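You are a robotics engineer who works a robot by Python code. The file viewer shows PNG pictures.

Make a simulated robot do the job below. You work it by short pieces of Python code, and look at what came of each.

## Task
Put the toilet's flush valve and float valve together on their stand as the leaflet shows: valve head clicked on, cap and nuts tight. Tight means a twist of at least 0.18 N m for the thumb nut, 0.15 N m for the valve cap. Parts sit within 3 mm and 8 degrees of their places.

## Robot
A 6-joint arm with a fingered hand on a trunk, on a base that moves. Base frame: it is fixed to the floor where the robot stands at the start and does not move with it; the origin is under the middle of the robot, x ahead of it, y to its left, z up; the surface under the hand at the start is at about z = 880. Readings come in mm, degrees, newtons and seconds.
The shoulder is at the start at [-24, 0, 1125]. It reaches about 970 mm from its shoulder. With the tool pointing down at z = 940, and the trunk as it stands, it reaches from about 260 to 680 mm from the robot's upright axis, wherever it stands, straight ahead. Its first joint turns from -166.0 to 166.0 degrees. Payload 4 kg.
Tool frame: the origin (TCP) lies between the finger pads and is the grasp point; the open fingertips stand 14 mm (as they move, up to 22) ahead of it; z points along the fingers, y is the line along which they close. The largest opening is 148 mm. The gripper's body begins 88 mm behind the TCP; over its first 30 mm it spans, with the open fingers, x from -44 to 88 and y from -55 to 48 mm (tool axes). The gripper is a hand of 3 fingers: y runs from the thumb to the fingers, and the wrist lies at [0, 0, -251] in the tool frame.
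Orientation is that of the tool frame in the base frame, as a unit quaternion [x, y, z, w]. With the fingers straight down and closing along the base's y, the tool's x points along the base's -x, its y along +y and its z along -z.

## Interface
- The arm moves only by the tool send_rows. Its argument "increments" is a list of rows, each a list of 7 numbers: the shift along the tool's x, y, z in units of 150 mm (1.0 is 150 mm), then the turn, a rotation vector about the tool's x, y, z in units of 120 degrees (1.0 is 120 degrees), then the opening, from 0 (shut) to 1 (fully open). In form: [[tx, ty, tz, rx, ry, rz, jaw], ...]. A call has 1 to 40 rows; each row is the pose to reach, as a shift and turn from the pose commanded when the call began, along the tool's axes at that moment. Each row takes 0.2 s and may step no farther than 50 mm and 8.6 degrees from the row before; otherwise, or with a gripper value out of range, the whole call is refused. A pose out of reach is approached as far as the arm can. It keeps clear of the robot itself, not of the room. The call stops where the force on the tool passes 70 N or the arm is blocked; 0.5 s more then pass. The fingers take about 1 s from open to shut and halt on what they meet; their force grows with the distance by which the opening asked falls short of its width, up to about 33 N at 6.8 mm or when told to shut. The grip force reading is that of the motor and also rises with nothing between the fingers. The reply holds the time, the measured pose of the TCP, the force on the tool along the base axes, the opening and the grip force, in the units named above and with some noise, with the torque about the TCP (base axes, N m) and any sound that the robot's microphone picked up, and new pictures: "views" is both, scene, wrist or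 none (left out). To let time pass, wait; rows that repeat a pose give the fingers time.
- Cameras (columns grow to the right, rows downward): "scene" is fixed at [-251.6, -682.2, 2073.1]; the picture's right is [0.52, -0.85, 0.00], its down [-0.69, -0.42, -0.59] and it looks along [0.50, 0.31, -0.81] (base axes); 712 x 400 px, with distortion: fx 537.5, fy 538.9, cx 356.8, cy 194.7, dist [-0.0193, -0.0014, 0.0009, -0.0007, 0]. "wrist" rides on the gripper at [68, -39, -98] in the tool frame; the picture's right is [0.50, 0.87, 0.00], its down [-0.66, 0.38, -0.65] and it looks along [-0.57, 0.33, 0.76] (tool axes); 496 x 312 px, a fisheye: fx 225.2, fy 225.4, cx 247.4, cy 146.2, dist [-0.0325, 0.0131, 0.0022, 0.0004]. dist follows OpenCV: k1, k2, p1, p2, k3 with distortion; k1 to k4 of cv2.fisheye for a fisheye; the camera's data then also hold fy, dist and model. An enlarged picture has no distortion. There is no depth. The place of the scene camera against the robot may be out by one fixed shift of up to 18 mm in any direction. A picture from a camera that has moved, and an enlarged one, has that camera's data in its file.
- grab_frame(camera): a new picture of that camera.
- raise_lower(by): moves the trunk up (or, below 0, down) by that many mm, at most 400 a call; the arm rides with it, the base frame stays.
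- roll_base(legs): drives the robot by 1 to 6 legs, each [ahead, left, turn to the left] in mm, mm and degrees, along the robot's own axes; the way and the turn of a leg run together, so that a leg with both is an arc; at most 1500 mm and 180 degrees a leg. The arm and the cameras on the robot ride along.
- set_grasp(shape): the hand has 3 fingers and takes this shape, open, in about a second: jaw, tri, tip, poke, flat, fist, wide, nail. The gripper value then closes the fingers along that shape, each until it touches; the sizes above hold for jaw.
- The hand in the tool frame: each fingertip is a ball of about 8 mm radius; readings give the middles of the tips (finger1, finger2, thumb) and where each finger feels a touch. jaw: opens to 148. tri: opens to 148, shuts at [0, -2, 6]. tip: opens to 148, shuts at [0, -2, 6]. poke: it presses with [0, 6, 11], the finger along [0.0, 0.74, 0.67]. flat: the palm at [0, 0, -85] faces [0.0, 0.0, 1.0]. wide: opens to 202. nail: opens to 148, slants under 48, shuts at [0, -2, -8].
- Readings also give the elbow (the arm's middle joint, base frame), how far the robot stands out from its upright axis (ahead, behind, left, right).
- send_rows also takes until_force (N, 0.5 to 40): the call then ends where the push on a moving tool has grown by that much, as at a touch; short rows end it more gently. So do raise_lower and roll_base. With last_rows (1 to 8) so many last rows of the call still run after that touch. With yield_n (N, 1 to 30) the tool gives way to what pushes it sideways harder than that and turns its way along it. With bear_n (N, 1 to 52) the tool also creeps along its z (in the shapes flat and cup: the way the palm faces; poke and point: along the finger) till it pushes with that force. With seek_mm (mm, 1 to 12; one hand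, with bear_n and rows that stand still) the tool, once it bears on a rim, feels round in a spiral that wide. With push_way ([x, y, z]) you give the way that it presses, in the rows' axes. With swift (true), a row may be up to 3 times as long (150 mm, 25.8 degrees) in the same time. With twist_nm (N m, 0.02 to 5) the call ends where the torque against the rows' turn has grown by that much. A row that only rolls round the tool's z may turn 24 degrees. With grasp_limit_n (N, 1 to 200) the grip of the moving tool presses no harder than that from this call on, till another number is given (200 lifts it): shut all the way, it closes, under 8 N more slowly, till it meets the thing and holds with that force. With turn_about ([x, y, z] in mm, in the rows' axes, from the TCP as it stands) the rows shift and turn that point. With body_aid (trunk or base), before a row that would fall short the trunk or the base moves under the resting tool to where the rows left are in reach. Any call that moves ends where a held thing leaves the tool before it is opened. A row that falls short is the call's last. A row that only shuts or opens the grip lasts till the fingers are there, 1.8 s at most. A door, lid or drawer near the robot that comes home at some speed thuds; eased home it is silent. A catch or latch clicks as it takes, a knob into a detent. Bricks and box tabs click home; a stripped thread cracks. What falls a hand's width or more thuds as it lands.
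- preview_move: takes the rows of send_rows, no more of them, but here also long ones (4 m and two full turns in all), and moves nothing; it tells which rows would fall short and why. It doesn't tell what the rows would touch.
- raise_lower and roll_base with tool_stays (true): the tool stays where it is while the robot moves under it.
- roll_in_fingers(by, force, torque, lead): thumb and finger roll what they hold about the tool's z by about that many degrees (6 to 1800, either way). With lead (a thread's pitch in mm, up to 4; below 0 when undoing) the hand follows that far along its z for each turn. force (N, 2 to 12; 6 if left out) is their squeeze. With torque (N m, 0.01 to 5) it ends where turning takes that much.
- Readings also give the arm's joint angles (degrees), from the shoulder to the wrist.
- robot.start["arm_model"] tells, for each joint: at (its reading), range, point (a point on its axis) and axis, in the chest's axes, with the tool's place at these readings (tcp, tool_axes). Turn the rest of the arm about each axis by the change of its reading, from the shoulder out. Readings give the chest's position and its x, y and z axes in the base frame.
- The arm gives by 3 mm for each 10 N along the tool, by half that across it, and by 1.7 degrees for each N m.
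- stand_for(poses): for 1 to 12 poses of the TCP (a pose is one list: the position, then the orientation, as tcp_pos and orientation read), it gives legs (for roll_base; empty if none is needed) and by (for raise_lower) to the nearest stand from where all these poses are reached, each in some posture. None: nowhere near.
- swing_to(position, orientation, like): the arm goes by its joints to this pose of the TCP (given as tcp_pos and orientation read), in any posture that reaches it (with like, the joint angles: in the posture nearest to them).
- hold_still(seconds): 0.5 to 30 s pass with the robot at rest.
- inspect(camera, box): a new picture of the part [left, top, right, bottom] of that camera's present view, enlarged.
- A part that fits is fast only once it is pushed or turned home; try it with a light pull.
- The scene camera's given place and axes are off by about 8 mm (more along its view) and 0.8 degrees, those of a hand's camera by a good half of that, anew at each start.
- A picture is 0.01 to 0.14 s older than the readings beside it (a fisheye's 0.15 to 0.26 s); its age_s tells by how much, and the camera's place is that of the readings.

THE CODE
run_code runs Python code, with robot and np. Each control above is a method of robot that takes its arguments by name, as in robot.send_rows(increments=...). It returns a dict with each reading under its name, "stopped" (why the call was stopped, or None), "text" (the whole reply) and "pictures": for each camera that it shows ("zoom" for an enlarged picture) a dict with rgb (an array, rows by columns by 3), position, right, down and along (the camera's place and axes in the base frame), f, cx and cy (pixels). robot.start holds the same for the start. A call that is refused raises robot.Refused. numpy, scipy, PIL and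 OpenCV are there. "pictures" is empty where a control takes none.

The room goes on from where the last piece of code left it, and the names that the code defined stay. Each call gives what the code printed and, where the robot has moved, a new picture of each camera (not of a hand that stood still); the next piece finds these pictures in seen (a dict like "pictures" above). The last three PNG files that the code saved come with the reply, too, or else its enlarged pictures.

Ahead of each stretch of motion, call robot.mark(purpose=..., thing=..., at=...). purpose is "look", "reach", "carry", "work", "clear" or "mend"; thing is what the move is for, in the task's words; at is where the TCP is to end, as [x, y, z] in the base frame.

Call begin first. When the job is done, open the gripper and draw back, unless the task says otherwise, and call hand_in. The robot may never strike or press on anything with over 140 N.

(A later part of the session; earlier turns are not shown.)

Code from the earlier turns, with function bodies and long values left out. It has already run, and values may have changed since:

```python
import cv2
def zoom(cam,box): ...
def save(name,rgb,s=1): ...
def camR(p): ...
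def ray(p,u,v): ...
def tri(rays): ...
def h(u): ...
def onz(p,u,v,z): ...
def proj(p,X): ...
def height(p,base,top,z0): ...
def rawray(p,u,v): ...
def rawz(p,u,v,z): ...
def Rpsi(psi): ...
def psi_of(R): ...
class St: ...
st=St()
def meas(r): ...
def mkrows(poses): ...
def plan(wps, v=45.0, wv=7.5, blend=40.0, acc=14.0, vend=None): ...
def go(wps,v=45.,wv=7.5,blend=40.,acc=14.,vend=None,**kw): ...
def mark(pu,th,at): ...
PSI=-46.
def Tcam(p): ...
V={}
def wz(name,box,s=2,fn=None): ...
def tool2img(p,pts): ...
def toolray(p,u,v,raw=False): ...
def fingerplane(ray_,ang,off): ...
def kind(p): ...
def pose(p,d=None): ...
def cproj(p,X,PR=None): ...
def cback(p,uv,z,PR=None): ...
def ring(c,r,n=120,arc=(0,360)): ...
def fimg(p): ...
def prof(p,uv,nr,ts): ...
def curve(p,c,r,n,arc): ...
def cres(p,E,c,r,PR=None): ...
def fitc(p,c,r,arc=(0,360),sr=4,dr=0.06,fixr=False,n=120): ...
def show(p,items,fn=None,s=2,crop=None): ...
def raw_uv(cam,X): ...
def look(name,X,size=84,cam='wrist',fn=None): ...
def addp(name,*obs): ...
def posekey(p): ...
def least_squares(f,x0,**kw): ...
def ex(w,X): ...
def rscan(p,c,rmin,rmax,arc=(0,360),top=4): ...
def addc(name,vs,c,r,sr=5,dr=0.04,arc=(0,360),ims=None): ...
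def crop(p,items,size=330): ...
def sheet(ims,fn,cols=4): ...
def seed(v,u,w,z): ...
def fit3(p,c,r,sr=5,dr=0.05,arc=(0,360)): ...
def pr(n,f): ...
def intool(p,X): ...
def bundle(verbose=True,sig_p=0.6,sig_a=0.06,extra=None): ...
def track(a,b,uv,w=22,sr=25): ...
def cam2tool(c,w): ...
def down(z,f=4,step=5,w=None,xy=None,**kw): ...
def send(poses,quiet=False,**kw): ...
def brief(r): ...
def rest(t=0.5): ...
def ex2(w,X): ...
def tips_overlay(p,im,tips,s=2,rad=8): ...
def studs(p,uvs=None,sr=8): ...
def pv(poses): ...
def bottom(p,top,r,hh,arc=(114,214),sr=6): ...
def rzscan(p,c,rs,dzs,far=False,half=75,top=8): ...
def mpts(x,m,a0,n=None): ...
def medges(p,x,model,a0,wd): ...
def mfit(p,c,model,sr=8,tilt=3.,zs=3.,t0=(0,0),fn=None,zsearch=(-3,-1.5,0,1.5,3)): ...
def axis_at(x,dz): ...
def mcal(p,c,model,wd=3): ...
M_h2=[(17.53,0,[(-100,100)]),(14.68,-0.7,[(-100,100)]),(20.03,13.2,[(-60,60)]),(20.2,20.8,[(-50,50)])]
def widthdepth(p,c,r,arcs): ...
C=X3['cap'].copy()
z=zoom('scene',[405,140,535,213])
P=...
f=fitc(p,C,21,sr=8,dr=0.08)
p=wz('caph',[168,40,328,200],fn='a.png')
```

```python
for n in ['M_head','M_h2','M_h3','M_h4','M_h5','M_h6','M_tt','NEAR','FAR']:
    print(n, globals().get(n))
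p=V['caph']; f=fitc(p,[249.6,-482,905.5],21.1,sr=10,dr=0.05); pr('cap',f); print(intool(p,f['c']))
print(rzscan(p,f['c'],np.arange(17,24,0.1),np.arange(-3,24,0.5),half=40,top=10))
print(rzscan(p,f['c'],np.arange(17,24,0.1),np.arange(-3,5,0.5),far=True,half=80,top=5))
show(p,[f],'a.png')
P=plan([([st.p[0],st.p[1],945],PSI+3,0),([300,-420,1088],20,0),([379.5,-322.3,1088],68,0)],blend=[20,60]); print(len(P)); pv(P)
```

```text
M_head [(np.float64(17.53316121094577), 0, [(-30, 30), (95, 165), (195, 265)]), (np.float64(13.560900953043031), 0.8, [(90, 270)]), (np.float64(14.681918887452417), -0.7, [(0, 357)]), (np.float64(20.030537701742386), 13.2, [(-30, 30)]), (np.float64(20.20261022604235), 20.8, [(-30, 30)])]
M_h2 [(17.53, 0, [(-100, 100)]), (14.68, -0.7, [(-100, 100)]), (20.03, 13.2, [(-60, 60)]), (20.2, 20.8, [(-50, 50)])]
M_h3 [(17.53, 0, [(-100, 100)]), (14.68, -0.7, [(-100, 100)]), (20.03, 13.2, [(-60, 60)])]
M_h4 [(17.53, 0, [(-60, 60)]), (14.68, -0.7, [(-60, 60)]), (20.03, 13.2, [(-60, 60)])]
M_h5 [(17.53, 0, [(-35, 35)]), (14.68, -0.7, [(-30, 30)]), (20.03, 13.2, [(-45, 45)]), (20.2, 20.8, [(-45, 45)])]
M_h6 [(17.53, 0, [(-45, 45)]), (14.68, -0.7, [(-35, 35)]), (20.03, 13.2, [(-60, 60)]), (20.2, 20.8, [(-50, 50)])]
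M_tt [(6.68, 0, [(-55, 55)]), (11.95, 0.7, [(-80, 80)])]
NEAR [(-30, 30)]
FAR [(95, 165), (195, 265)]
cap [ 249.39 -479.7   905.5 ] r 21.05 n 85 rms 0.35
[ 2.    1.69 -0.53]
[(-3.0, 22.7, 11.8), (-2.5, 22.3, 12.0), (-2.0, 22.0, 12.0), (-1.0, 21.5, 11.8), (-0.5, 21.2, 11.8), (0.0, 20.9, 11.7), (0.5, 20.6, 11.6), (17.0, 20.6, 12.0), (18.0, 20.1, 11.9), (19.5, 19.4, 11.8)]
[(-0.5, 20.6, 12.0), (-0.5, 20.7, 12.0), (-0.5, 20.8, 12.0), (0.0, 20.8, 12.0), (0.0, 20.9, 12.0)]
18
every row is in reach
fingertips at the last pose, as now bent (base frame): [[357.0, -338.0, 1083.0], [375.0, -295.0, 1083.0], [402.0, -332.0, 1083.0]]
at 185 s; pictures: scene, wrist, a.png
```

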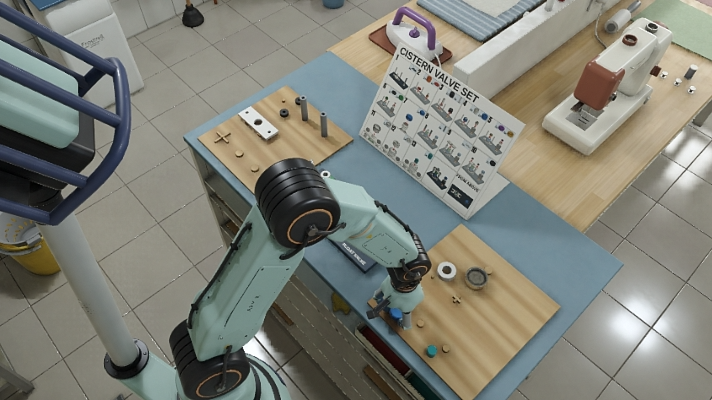

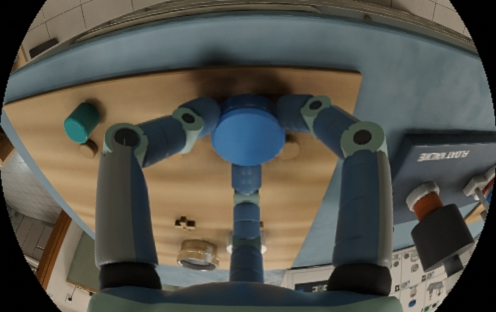

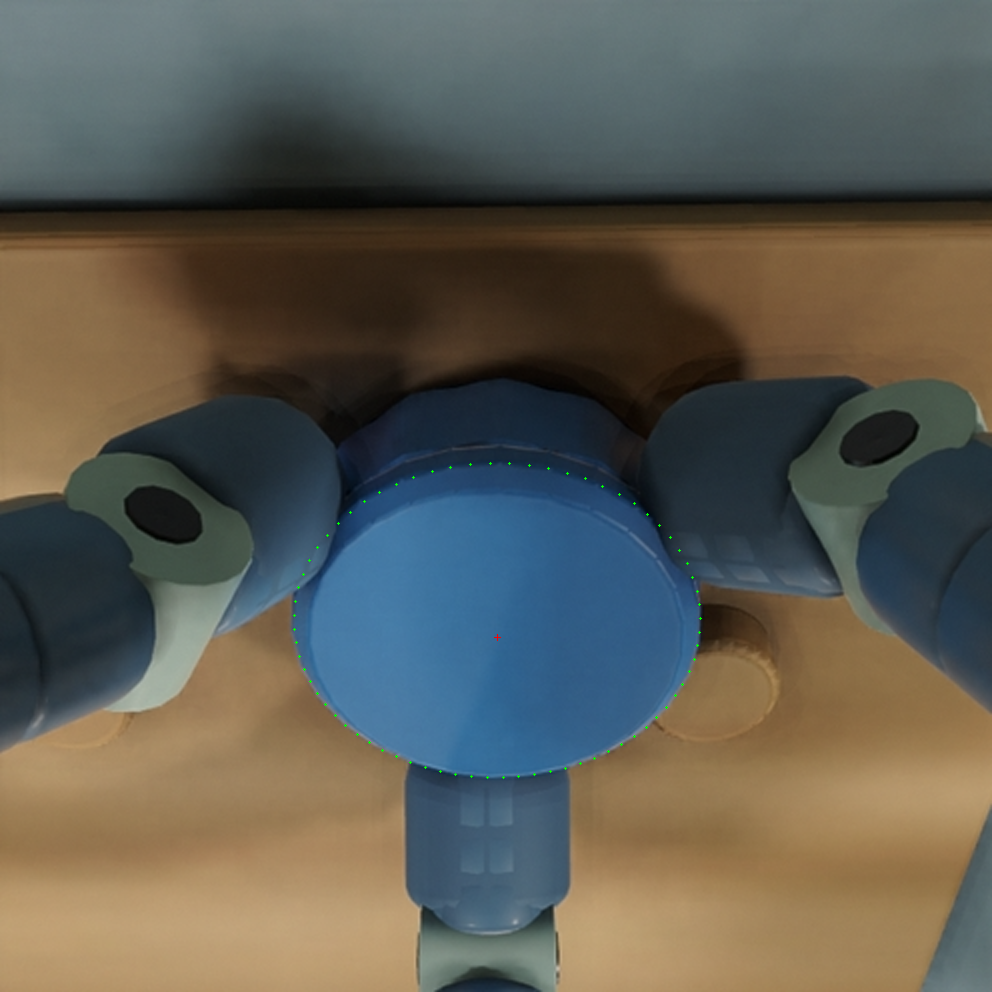

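```python
capT=intool(V['caph'],f['c']); 
mark('carry','valve cap',[379.5,-322.3,1050])
e=Rpsi(68)@np.array([0,1.7,0]); print(e)
P=plan([([st.p[0],st.p[1],945],PSI+3,0),([300,-420,1088],20,0),([379.3-e[0]+0.5,-322.8-e[1],1086],68,0)],blend=[20,60])
r=send(P); r=rest(); print(r['joint_angles'] if 'joint_angles' in r else [k for k in r])
p=wz('caph2',[168,10,328,170],fn='a.png'); t,R=Tcam(p); print(t,psi_of(R))
f2=fitc(p,t+R@capT,21.05,sr=6,dr=0.0,fixr=True); pr('cap',f2); print(intool(p,f2['c']))
x=mfit(p,[379,-323,1034],M_h2,sr=14,fn='b.png'); print(intool(p,x[:3]))
```

```text
[-1.58  0.64  0.  ]
time: 188.5 | tcp_pos: [382.7, -322.6, 1086.6] | ft_force: [-0.3, -1.1, 0.8] | wrist_torque: [-0.01, 0.01, -0.03] | width: 39.8 | gripper_force: 19.2 | fingertips: [[23.4, 14.6, 5.7], [-23.8, 14.4, 6.0], [0.3, -25.2, 4.6]] | touch: [[18.7, 11.5, 5.1], [-19.8, 10.9, 4.5], [-0.1, -20.2, 5.5]]
time: 189.0 | tcp_pos: [382.6, -322.9, 1086.6] | ft_force: [0.0, -0.5, 0.3] | mean force: [0.56, 0.05, -0.09] | wrist_torque: [-0.02, -0.02, 0.01] | width: 39.8 | gripper_force: 20.2 | fingertips: [[23.4, 14.6, 5.7], [-23.8, 14.4, 6.0], [0.3, -25.2, 4.6]] | touch: [[19.2, 11.7, 5.0], [-19.5, 11.0, 4.9], [-0.7, -19.7, 4.7]]
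['stopped', 'text', 'time', 'tcp_pos', 'orientation', 'ft_force', 'mean force', 'wrist_torque', 'width', 'gripper_force', 'shape', 'fingertips', 'touch', 'joint angles', 'elbow', 'trunk travel left (down, up)', 'robot x, y, heading', 'stands out', 'chest position', 'chest axes', 'pictures']
[ 382.1  -323.75 1085.48] 67.83718399699768
cap [ 380.03 -325.01 1085.98] r 21.05 n 76 rms 0.41
[ 1.95  1.44 -0.53]
mfit [ 377.88 -323.33 1036.2 ] tilt [-2.58  2.05] inl 106/209
[ 1.55  4.44 49.24]
at 189 s; pictures: scene, wrist, a.png, b.png
```

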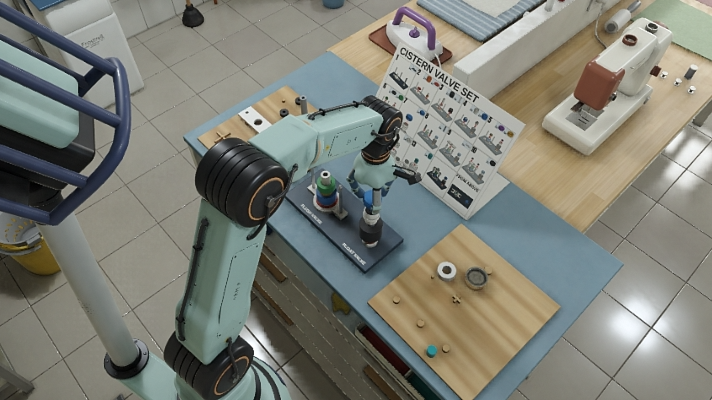

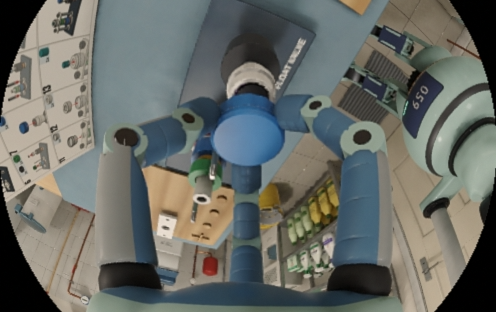

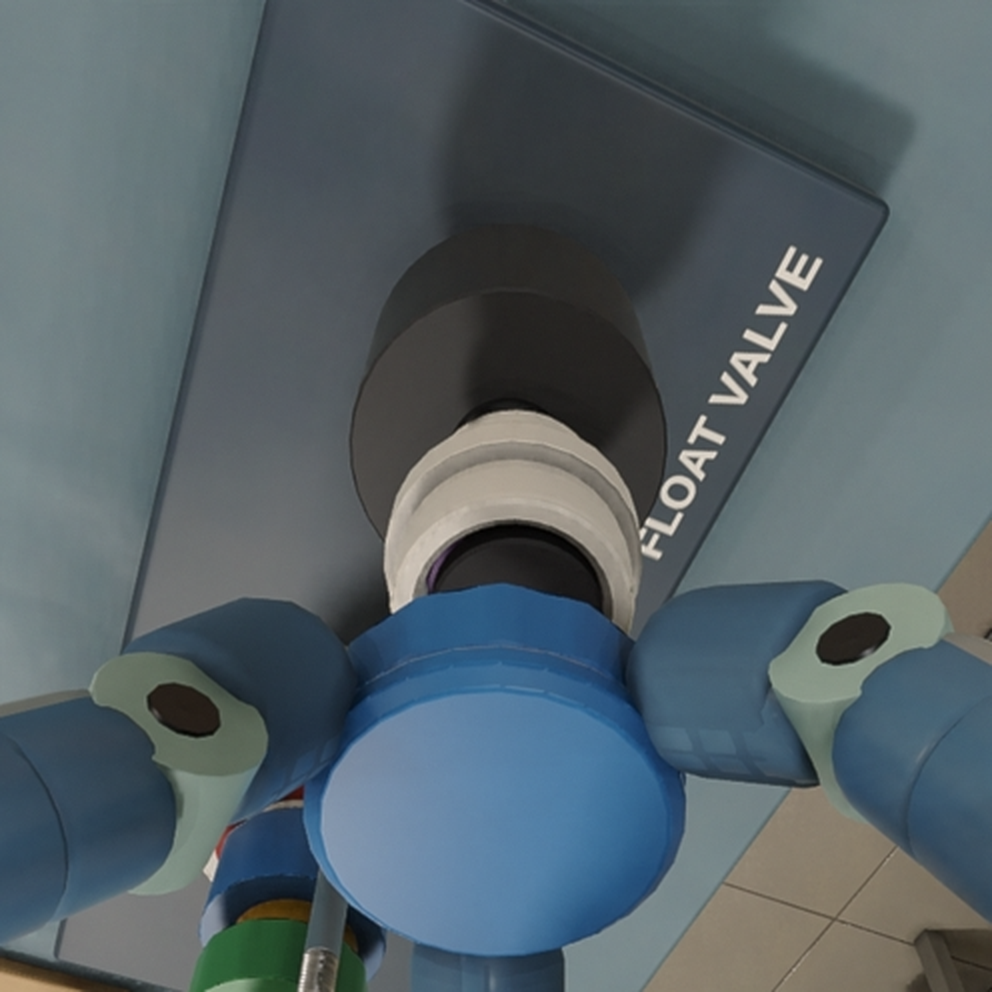

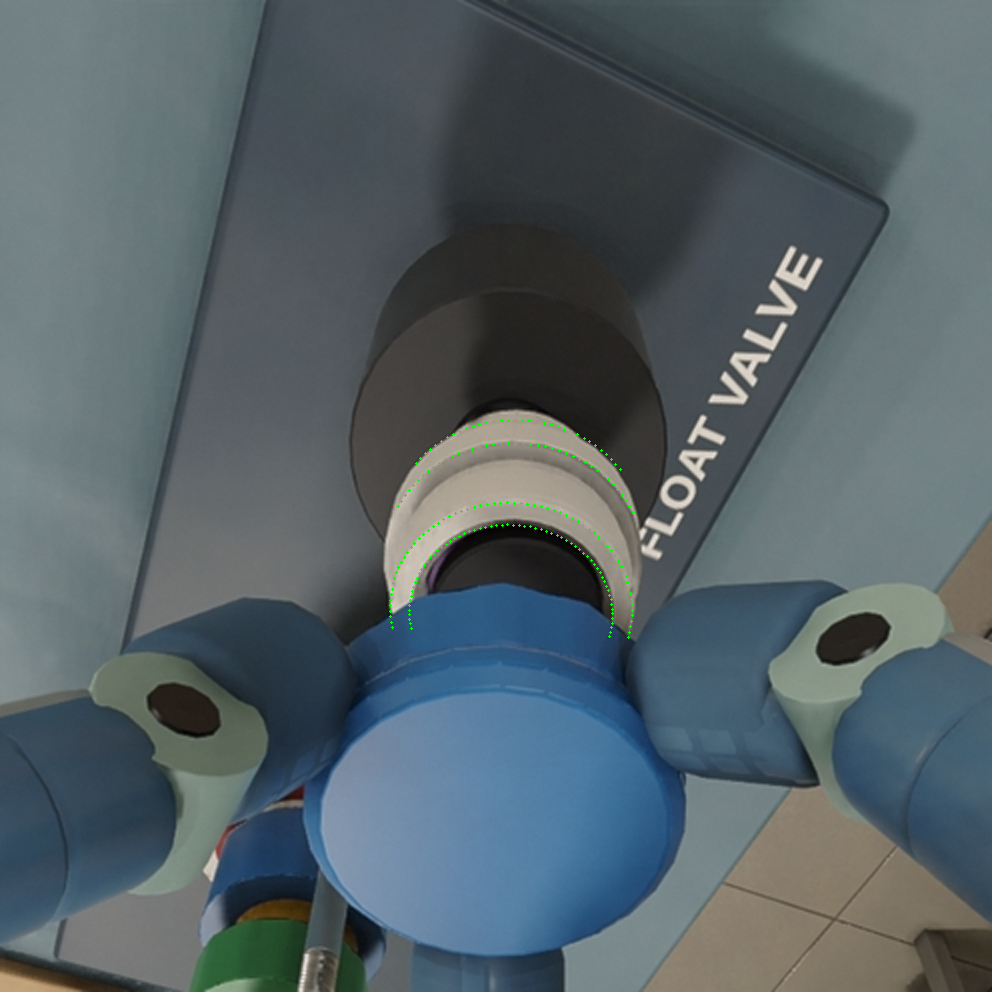

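```python
M_h7=[(17.53,0,[(-85,85)]),(20.03,13.2,[(-75,75)]),(20.2,20.8,[(-45,45)])]
for zs,ti in((0.5,0.3),(3,0.3),(1,1.5)):
    x=mfit(p,[378.5,-323,1034],M_h7,sr=10,tilt=ti,zs=zs,fn='b.png',zsearch=(-1.5,0,1.5)); print(intool(p,x[:3]))
print(rscan(p,x[:3]+[0,0,0.7],11,16,arc=(200,350)))
g=fitc(p,[378,-323,975],26,sr=25,dr=0.1,arc=(170,390)); pr('float',g); print(intool(p,g['c'])); show(p,[g,f2],'a.png')
```

```text
mfit [ 377.98 -323.66 1036.95] tilt [-3.24  2.66] inl 78/139
[ 1.81  4.22 48.49]
mfit [ 377.99 -323.77 1037.24] tilt [-3.13  2.64] inl 78/139
[ 1.91  4.16 48.2 ]
mfit [ 377.99 -323.62 1036.86] tilt [-3.23  2.75] inl 79/139
[ 1.77  4.22 48.58]
[(12.65, 15.7), (12.95, 16.5), (14.15, 23.4), (14.7, 25.0)]
float [ 377.77 -321.39  975.  ] r 29.46 n 77 rms 0.34
[  0.22   5.74 110.44]
at 189 s; pictures: b.png, a.png
```

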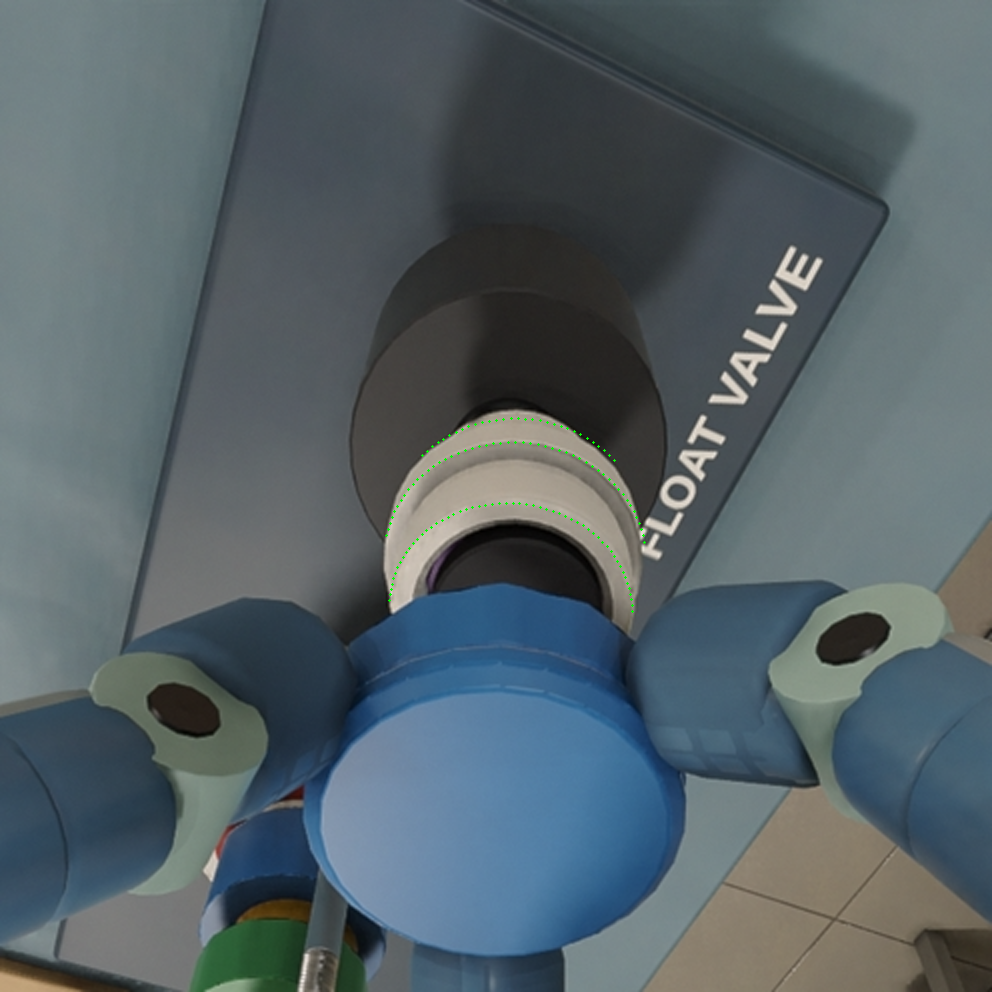

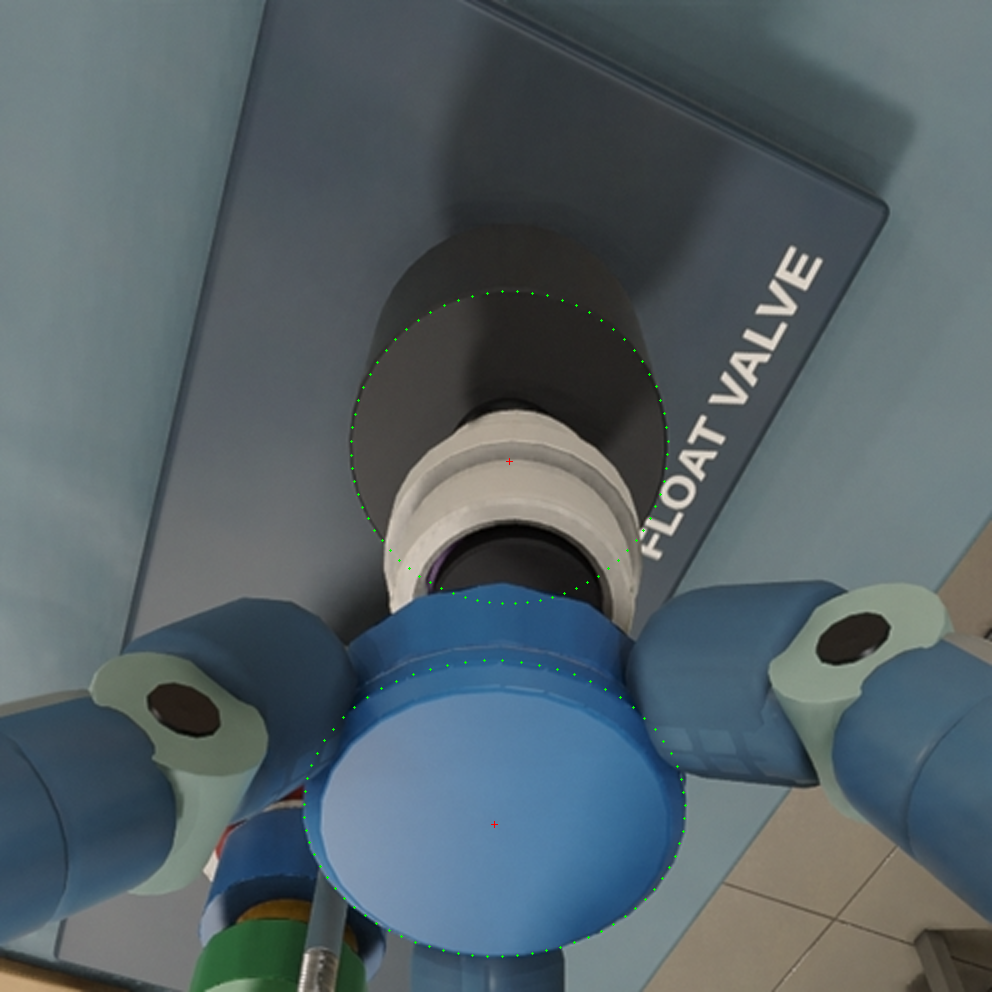

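```python
q=look('caps',[379,-323,1050],size=67,cam='scene')
im=show(q,[([380.3,-323.3,1086],21.05),([378,-323,1034],17.5),([378,-323,1021],20)],s=3)
H,W=im.shape[:2]; save('a.png',im[H//2-450:H//2+450,W//2-450:W//2+450])
im=cv2.resize(q['rgb'],None,fx=3,fy=3,interpolation=cv2.INTER_CUBIC); save('b.png',im[H//2-450:H//2+450,W//2-450:W//2+450])
```

```text
at 189 s; pictures: a.png, b.png
```

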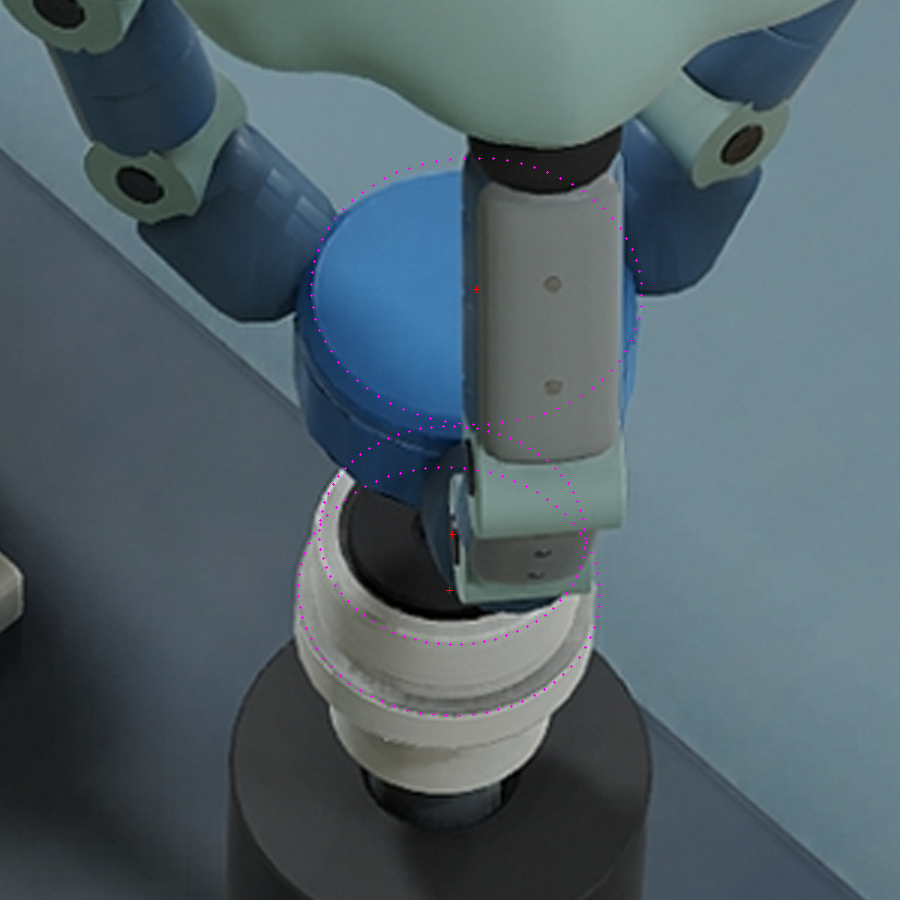

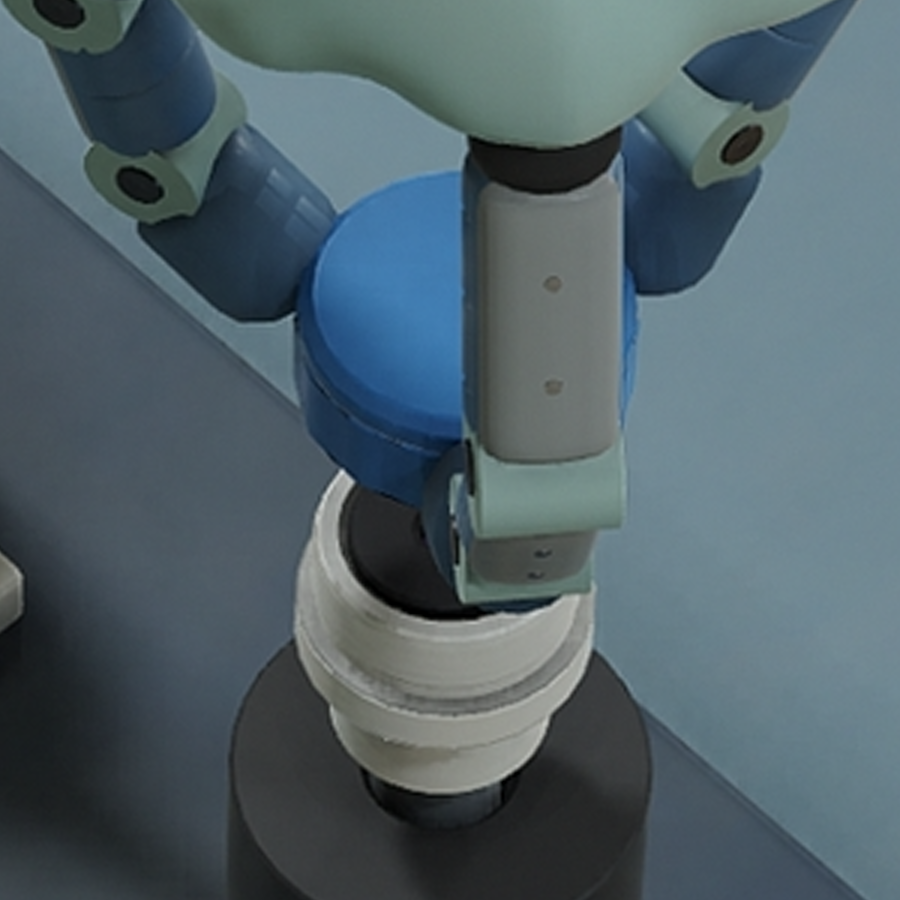

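```python
xy=st.p[:2]+[-2.3,-0.1]
r=go([([*xy,1066],68,0)],v=12,acc=8)
r=down(1040,f=4,step=4)
r=rest()
p=wz('caph3',[168,20,328,180],fn='a.png'); t,R=Tcam(p); print(t,st.p)
f2=fitc(p,t+R@capT,21.05,sr=6,dr=0.0,fixr=True); pr('cap',f2); print(intool(p,f2['c']))
q=look('caps',[379,-323,1040],size=67,cam='scene'); im=cv2.resize(q['rgb'],None,fx=3,fy=3,interpolation=cv2.INTER_CUBIC); H,W=im.shape[:2]; save('b.png',im[H//2-450:H//2+450,W//2-450:W//2+450])
```

```text
time: 190.1 | tcp_pos: [379.0, -322.3, 1066.7] | ft_force: [-0.1, 1.0, -0.2] | wrist_torque: [0.01, 0.02, 0.0] | width: 39.8 | gripper_force: 20.3 | fingertips: [[23.4, 14.6, 5.7], [-23.8, 14.4, 6.0], [0.3, -25.2, 4.6]] | touch: [[18.2, 12.0, 5.0], [-20.2, 11.2, 5.1], [0.5, -19.3, 5.3]]
time: 192.0 | tcp_pos: [379.5, -323.0, 1046.7] | ft_force: [1.5, 0.5, -0.5] | wrist_torque: [0.03, -0.04, -0.01] | width: 40.1 | gripper_force: 20.1 | fingertips: [[23.4, 14.6, 5.7], [-23.8, 14.4, 6.0], [0.3, -25.2, 4.6]] | touch: [[19.4, 12.0, 4.4], [-19.8, 11.2, 4.2], [0.2, -19.9, 5.1]] | stopped in row 7: the force on the tool changed by as much as was asked; the commanded pose now lies on the row's line, as far along as the tool got
time: 192.5 | tcp_pos: [379.6, -323.0, 1046.8] | ft_force: [0.0, 1.1, -0.4] | mean force: [0.2, 0.07, 0.22] | wrist_torque: [0.03, -0.05, -0.01] | width: 40.1 | gripper_force: 20.1 | fingertips: [[23.4, 14.6, 5.7], [-23.8, 14.4, 6.0], [0.3, -25.2, 4.6]] | touch: [[19.0, 12.6, 3.8], [-19.6, 11.0, 4.8], [-0.2, -19.6, 5.5]]
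[ 379.53 -325.08 1046.26] [ 379.08 -323.54 1046.7 ]
cap [ 377.45 -326.12 1046.78] r 21.05 n 87 rms 0.40
[ 1.75  1.53 -0.53]
at 193 s; pictures: scene, wrist, a.png, b.png
```

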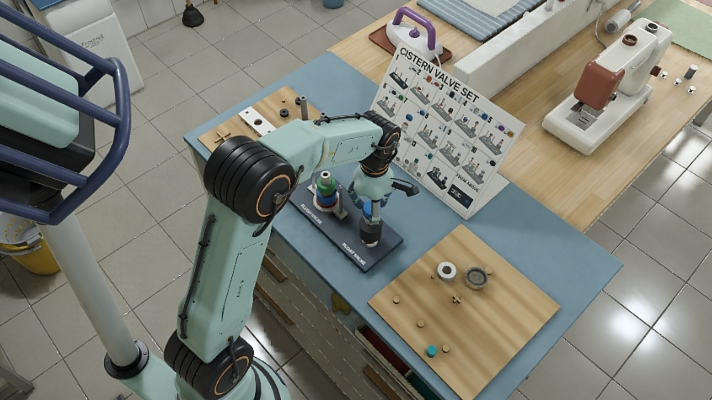

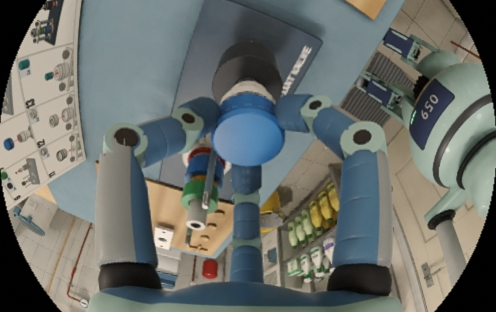

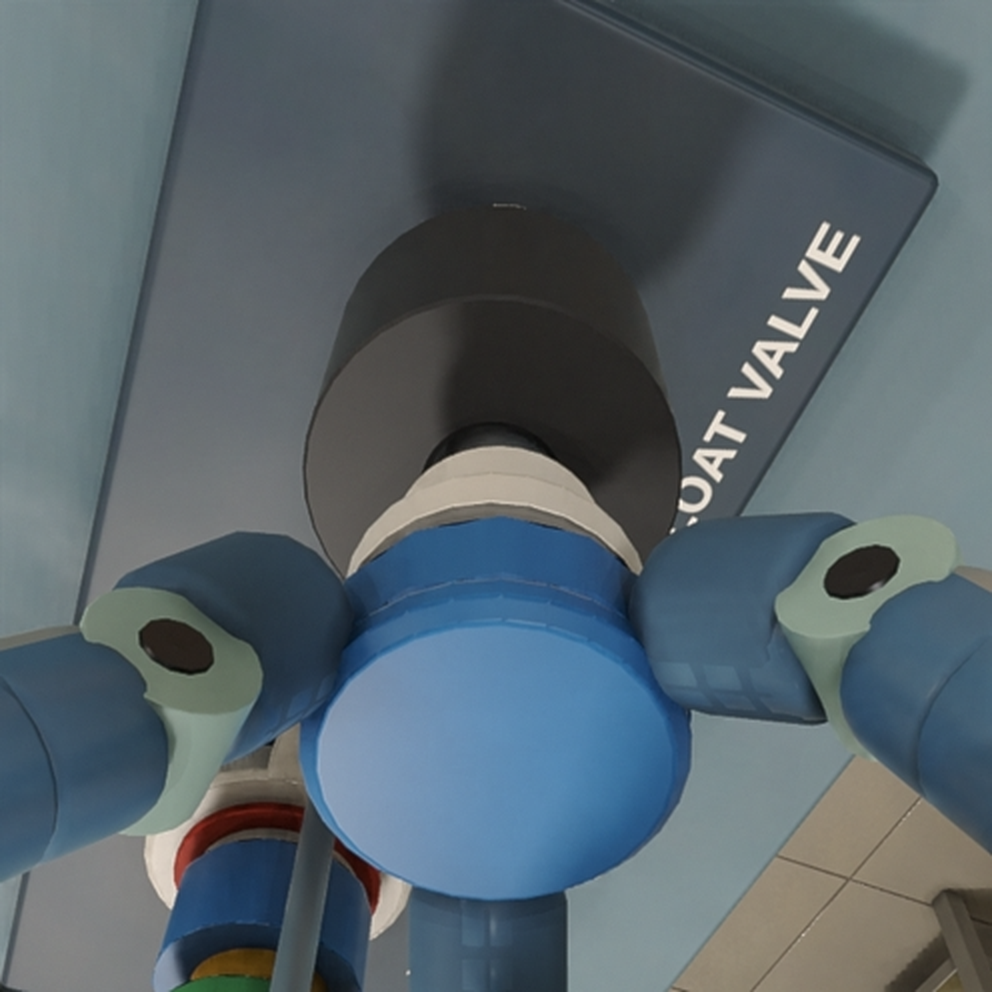

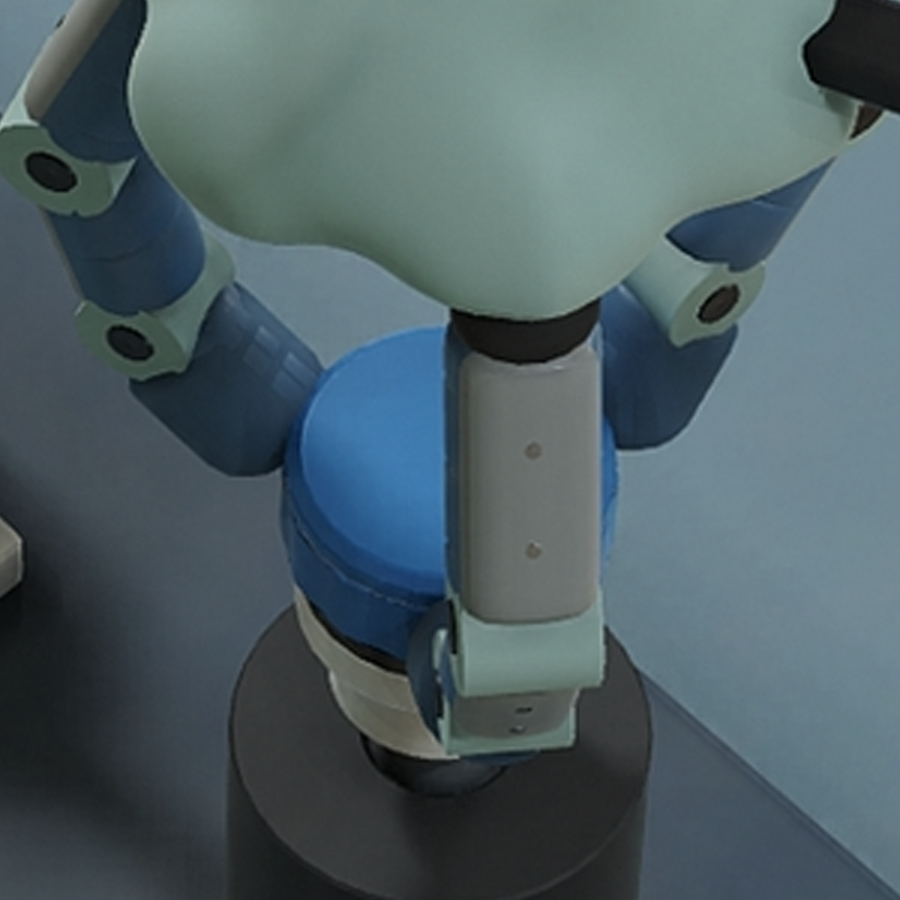

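```python
def twist(deg,step,tn,bear=3,about=(0,1.7,0),**kw):
    n=int(np.ceil(abs(deg)/step)); rows=[[0,0,0,0,0,float(deg*(i+1)/n/120),float(st.w/148)] for i in range(n)]
    k=dict(increments=rows,turn_about=[float(a) for a in about],views='none',**kw)
    if tn: k['twist_nm']=tn
    if bear: k['bear_n']=bear
    r=robot.send_rows(**k); st.last=r; st.log.append(r); m,Rm=meas(r); st.p=m; st.R=Rpsi(psi_of(Rm)); brief(r); print('psi',psi_of(Rm),'j',r['joint angles']); return r
print(st.last['joint angles'],[l for l in st.last['text'].split('\n') if 'allow' in l])
mark('work','valve cap',[379,-323.5,1043])
r=twist(325,10,0.10)
r=rest()
p=wz('caph4',[168,20,328,180],fn='a.png')
q=look('caps',[379,-323,1040],size=67,cam='scene'); im=cv2.resize(q['rgb'],None,fx=3,fy=3,interpolation=cv2.INTER_CUBIC); H,W=im.shape[:2]; save('b.png',im[H//2-450:H//2+450,W//2-450:W//2+450])
```

```text
[6.9, 14.6, 0.0, 101.6, 1.2, 56.0, -165.3] []
time: 199.6 | tcp_pos: [378.8, -323.1, 1044.9] | ft_force: [2.0, 0.7, 3.7] | wrist_torque: [0.07, -0.04, -0.02] | width: 38.7 | gripper_force: 19.8 | fingertips: [[23.4, 14.6, 5.7], [-23.8, 14.4, 6.0], [0.3, -25.2, 4.6]] | touch: [[18.3, 12.2, 3.9], [-19.4, 11.1, 4.9], [-0.2, -20.0, 4.5]]
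psi 102.75199201805637 j [6.8, 14.8, 0.0, 101.8, 1.1, 55.7, 159.9]
time: 200.1 | tcp_pos: [378.8, -323.1, 1044.9] | ft_force: [2.6, 0.4, 3.3] | mean force: [2.93, 0.54, 2.68] | wrist_torque: [0.09, -0.1, 0.05] | width: 38.7 | gripper_force: 19.7 | fingertips: [[23.4, 14.6, 5.7], [-23.8, 14.4, 6.0], [0.3, -25.2, 4.6]] | touch: [[19.1, 11.7, 4.5], [-20.2, 11.3, 4.0], [0.2, -20.6, 4.8]]
at 200 s; pictures: scene, wrist, a.png, b.png
```

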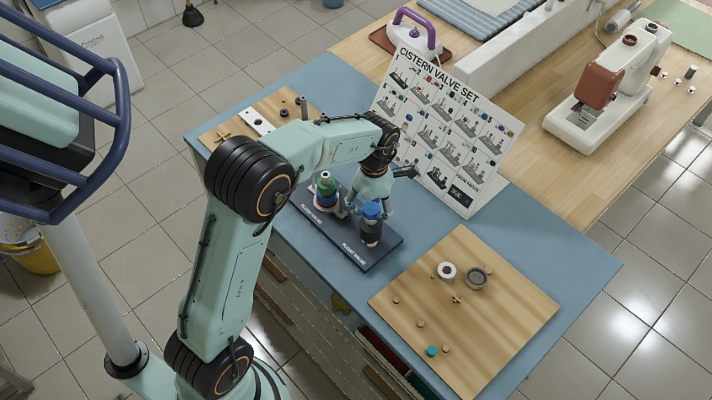

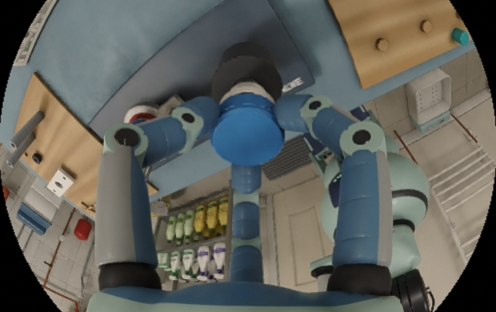

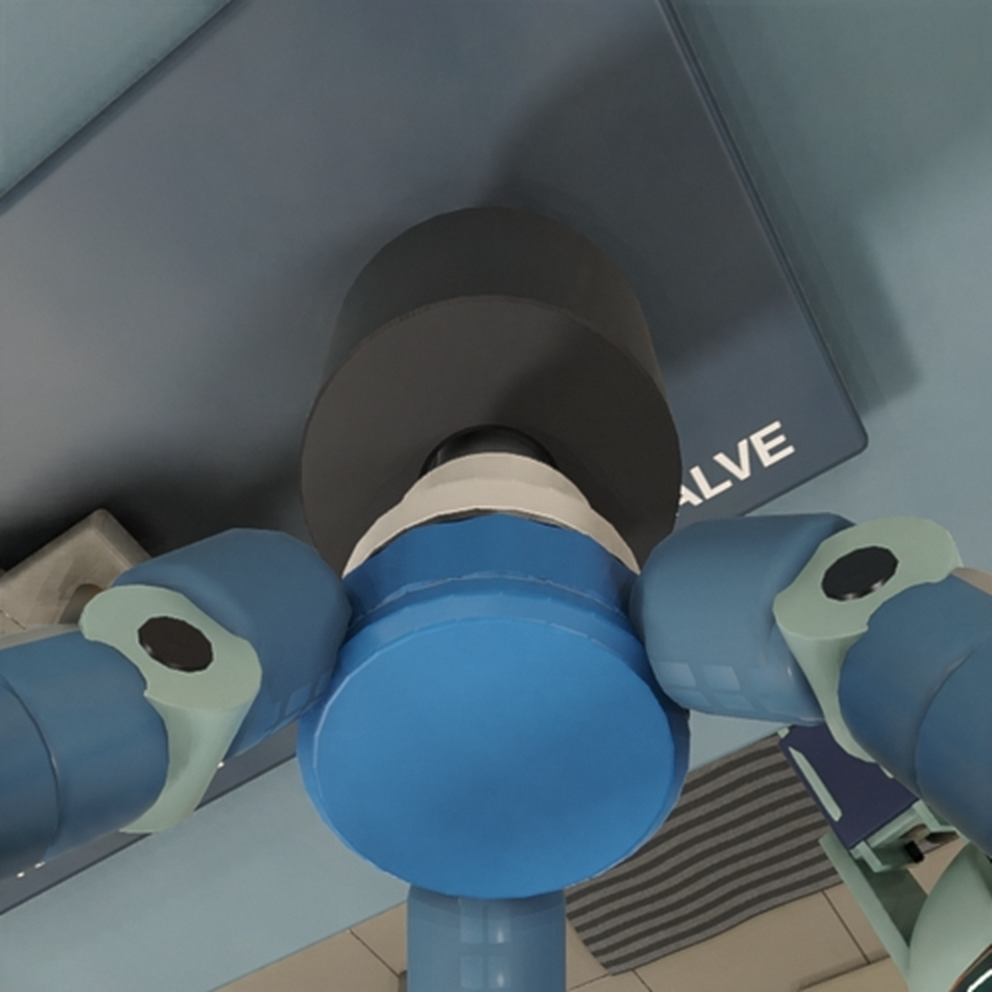

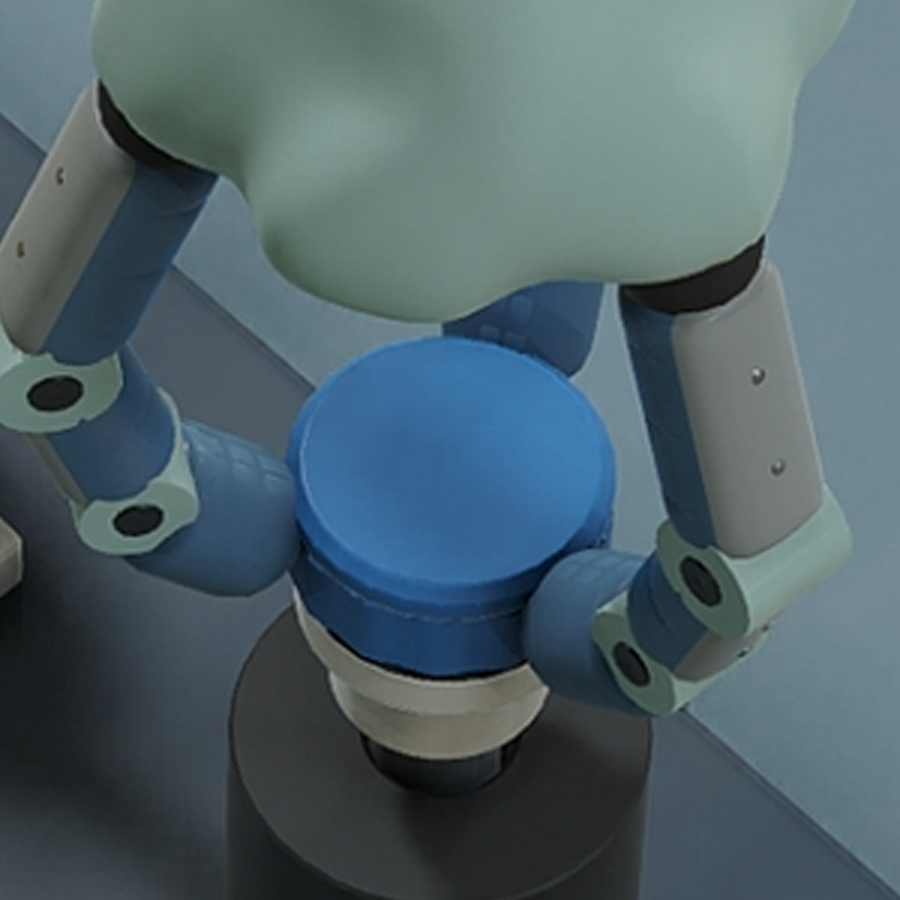

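```python
def rewind(deg,w,lim,about=(0,1.7,0),dz=0):
    n=int(np.ceil(abs(deg)/23)); o=w/148
    rows=[[0,0,0,0,0,0,o]]+[[0,0,dz/150*(i+1)/n,0,0,float(-deg*(i+1)/n/120),o] for i in range(n)]
    rows+=[rows[-1][:6]+[0]]
    r=robot.send_rows(increments=rows,turn_about=[float(a) for a in about],views='none',grasp_limit_n=lim); st.last=r; st.log.append(r)
    m,Rm=meas(r); st.p=m; st.R=Rpsi(psi_of(Rm)); st.w=0; brief(r); print('psi',psi_of(Rm),'j',r['joint angles']); return r
r=rewind(325,54,20)
if not r['stopped']:
    r=twist(325,9,0.10)
    r=rest()
p=wz('caph4',[168,20,328,180],fn='a.png')
q=look('caps',[379,-323,1040],size=67,cam='scene'); im=cv2.resize(q['rgb'],None,fx=3,fy=3,interpolation=cv2.INTER_CUBIC); H,W=im.shape[:2]; save('b.png',im[H//2-450:H//2+450,W//2-450:W//2+450])
```

```text
time: 206.0 | tcp_pos: [378.4, -323.3, 1042.4] | ft_force: [-0.4, -0.5, -0.4] | wrist_torque: [0.03, 0.02, 0.02] | width: 40.1 | gripper_force: 19.7 | fingertips: [[22.7, 13.2, 4.7], [-25.0, 13.5, 5.5], [0.3, -25.2, 4.6]] | touch: [[19.2, 10.3, 5.3], [-21.0, 11.7, 4.7], [0.8, -20.4, 4.8]]
psi 67.98407942428851 j [7.0, 14.7, 0.0, 102.0, 1.3, 55.3, -165.5]
time: 213.9 | tcp_pos: [379.8, -321.5, 1039.9] | ft_force: [-0.7, -0.3, 2.8] | wrist_torque: [0.08, -0.01, 0.0] | width: 40.7 | gripper_force: 20.1 | fingertips: [[22.7, 13.2, 4.7], [-23.6, 14.0, 3.9], [0.3, -25.2, 4.6]] | touch: [[18.2, 11.0, 6.0], [-19.7, 10.7, 5.1], [1.3, -19.3, 5.0]]
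psi 102.50144616220098 j [6.9, 15.1, 0.0, 102.1, 1.3, 55.1, 159.9]
time: 214.4 | tcp_pos: [379.8, -321.6, 1040.0] | ft_force: [0.5, 0.5, 2.1] | mean force: [0.17, -0.2, 3.05] | wrist_torque: [0.02, 0.0, 0.03] | width: 40.6 | gripper_force: 20.0 | fingertips: [[22.7, 13.2, 4.7], [-25.2, 12.4, 5.3], [0.3, -25.2, 4.6]] | touch: [[17.5, 10.7, 5.2], [-21.2, 11.4, 4.7], [-0.1, -18.8, 5.3]]
at 214 s; pictures: scene, wrist, a.png, b.png
```

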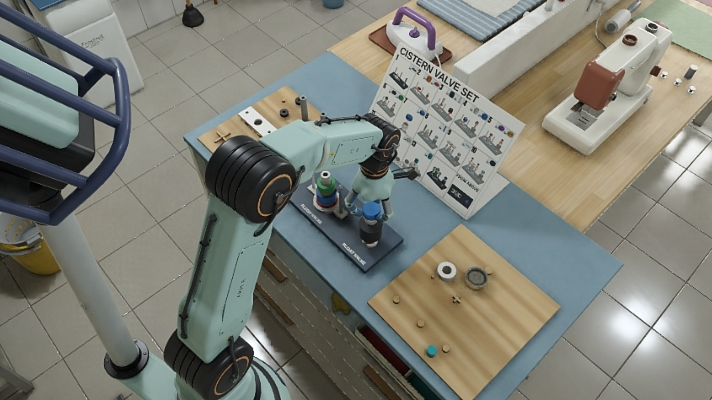

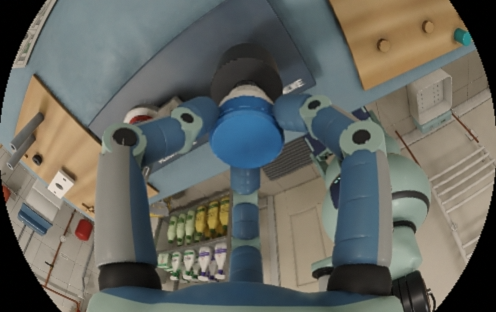

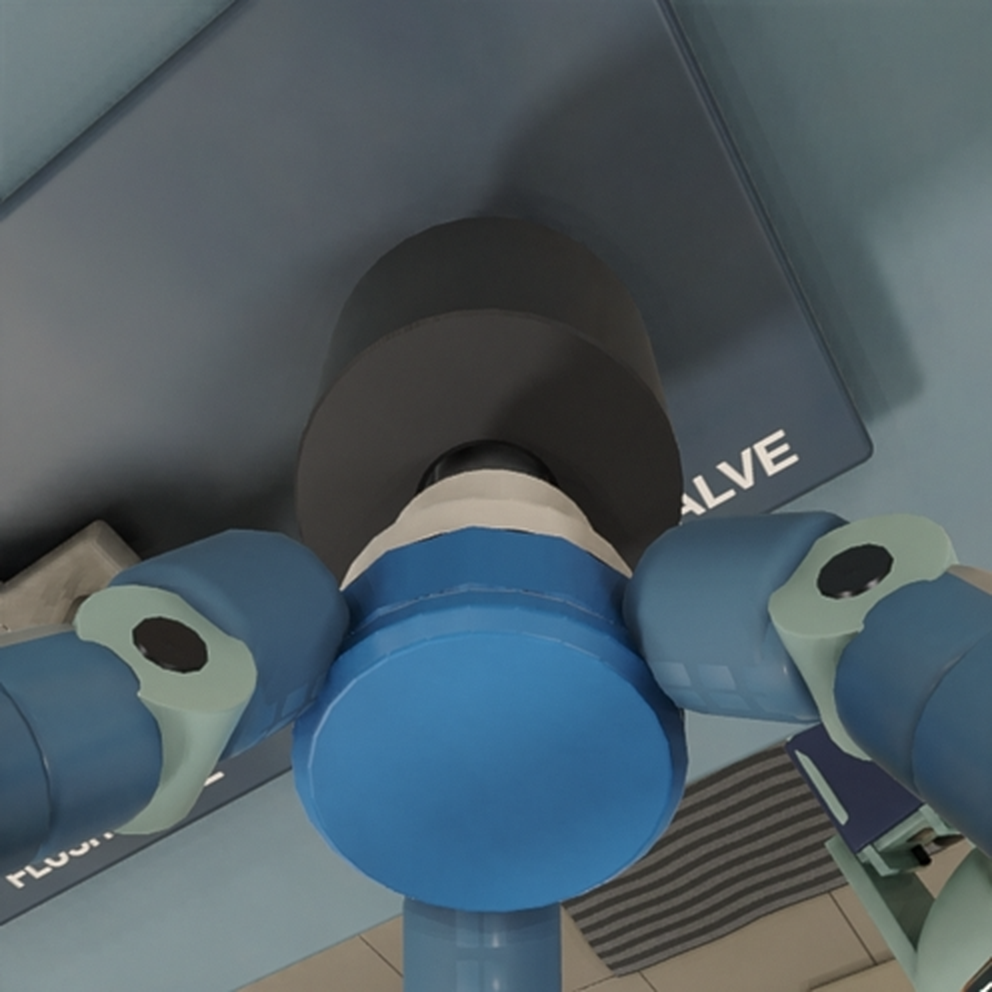

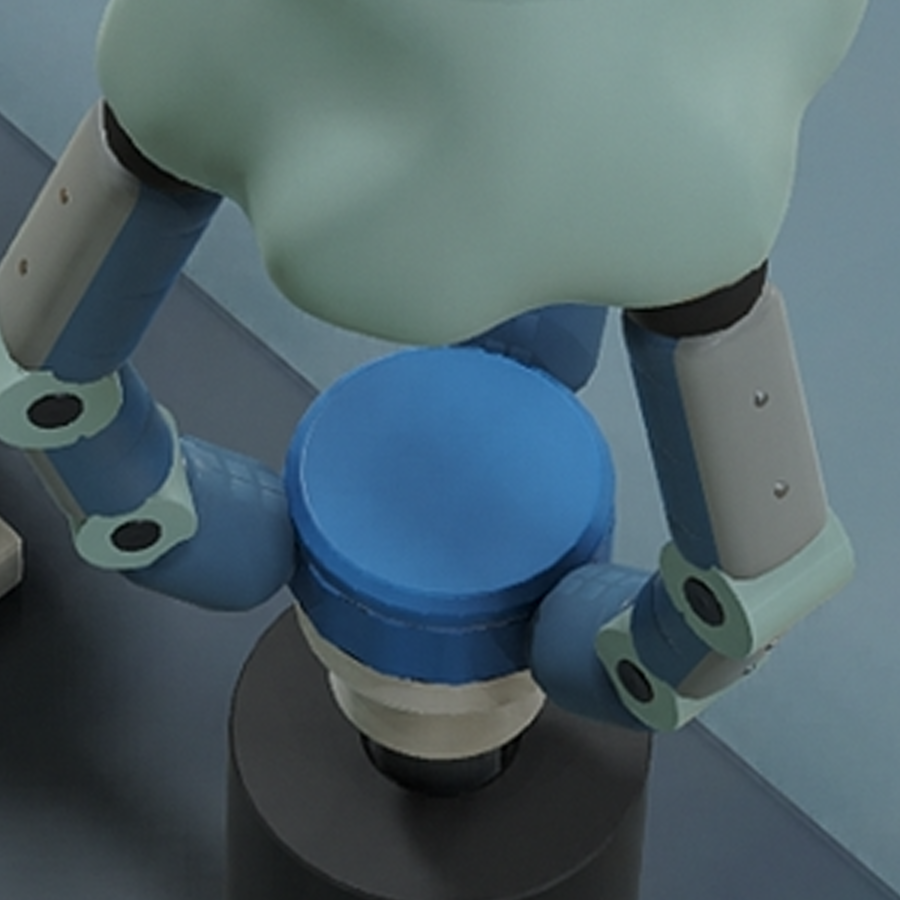

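```python
r=rewind(325,54,20,dz=-2)
if not r['stopped']:
    r=twist(325,9,0.10)
    r=rest()
p=wz('caph4',[168,20,328,180],fn='a.png')
q=look('caps',[379,-323,1040],size=67,cam='scene'); im=cv2.resize(q['rgb'],None,fx=3,fy=3,interpolation=cv2.INTER_CUBIC); H,W=im.shape[:2]; save('b.png',im[H//2-450:H//2+450,W//2-450:W//2+450])
```

```text
time: 219.9 | tcp_pos: [379.0, -323.7, 1041.3] | ft_force: [0.2, -0.3, 0.2] | wrist_torque: [0.03, 0.0, 0.03] | width: 38.1 | gripper_force: 14.9 | fingertips: [[25.0, 13.8, 5.8], [-25.3, 13.7, 6.3], [-0.4, -24.9, 5.6]] | touch: [[19.4, 12.3, 5.7], [-19.5, 10.7, 6.0], [1.8, -19.4, 5.4]]
psi 67.98407942428851 j [6.8, 15.0, 0.0, 102.0, 1.0, 55.2, -165.2]
time: 224.4 | tcp_pos: [375.1, -322.8, 1040.3] | ft_force: [0.1, 0.2, 0.8] | wrist_torque: [-0.04, 0.03, 0.02] | width: 38.8 | gripper_force: 20.3 | fingertips: [[23.3, 13.8, 5.7], [-23.5, 14.5, 6.0], [-0.1, -25.0, 5.2]] | touch: [[19.6, 13.0, 5.2], [-21.4, 11.2, 5.6], [0.5, -20.3, 5.1]] | stopped in row 19: the torque grew by the amount asked; the commanded pose is now the measured one
psi -92.75485317496046 j [6.7, 14.6, 0.0, 102.9, 1.0, 54.7, -4.5]
time: 224.9 | tcp_pos: [375.1, -322.8, 1040.3] | ft_force: [1.4, 0.3, 0.5] | mean force: [0.83, 1.68, 0.43] | wrist_torque: [-0.02, 0.03, 0.07] | width: 38.8 | gripper_force: 19.8 | fingertips: [[23.3, 13.8, 5.7], [-23.5, 14.5, 6.0], [-0.1, -25.0, 5.2]] | touch: [[19.0, 12.2, 4.6], [-21.7, 10.9, 5.3], [0.9, -20.3, 5.3]]
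at 225 s; pictures: scene, wrist, a.png, b.png
```

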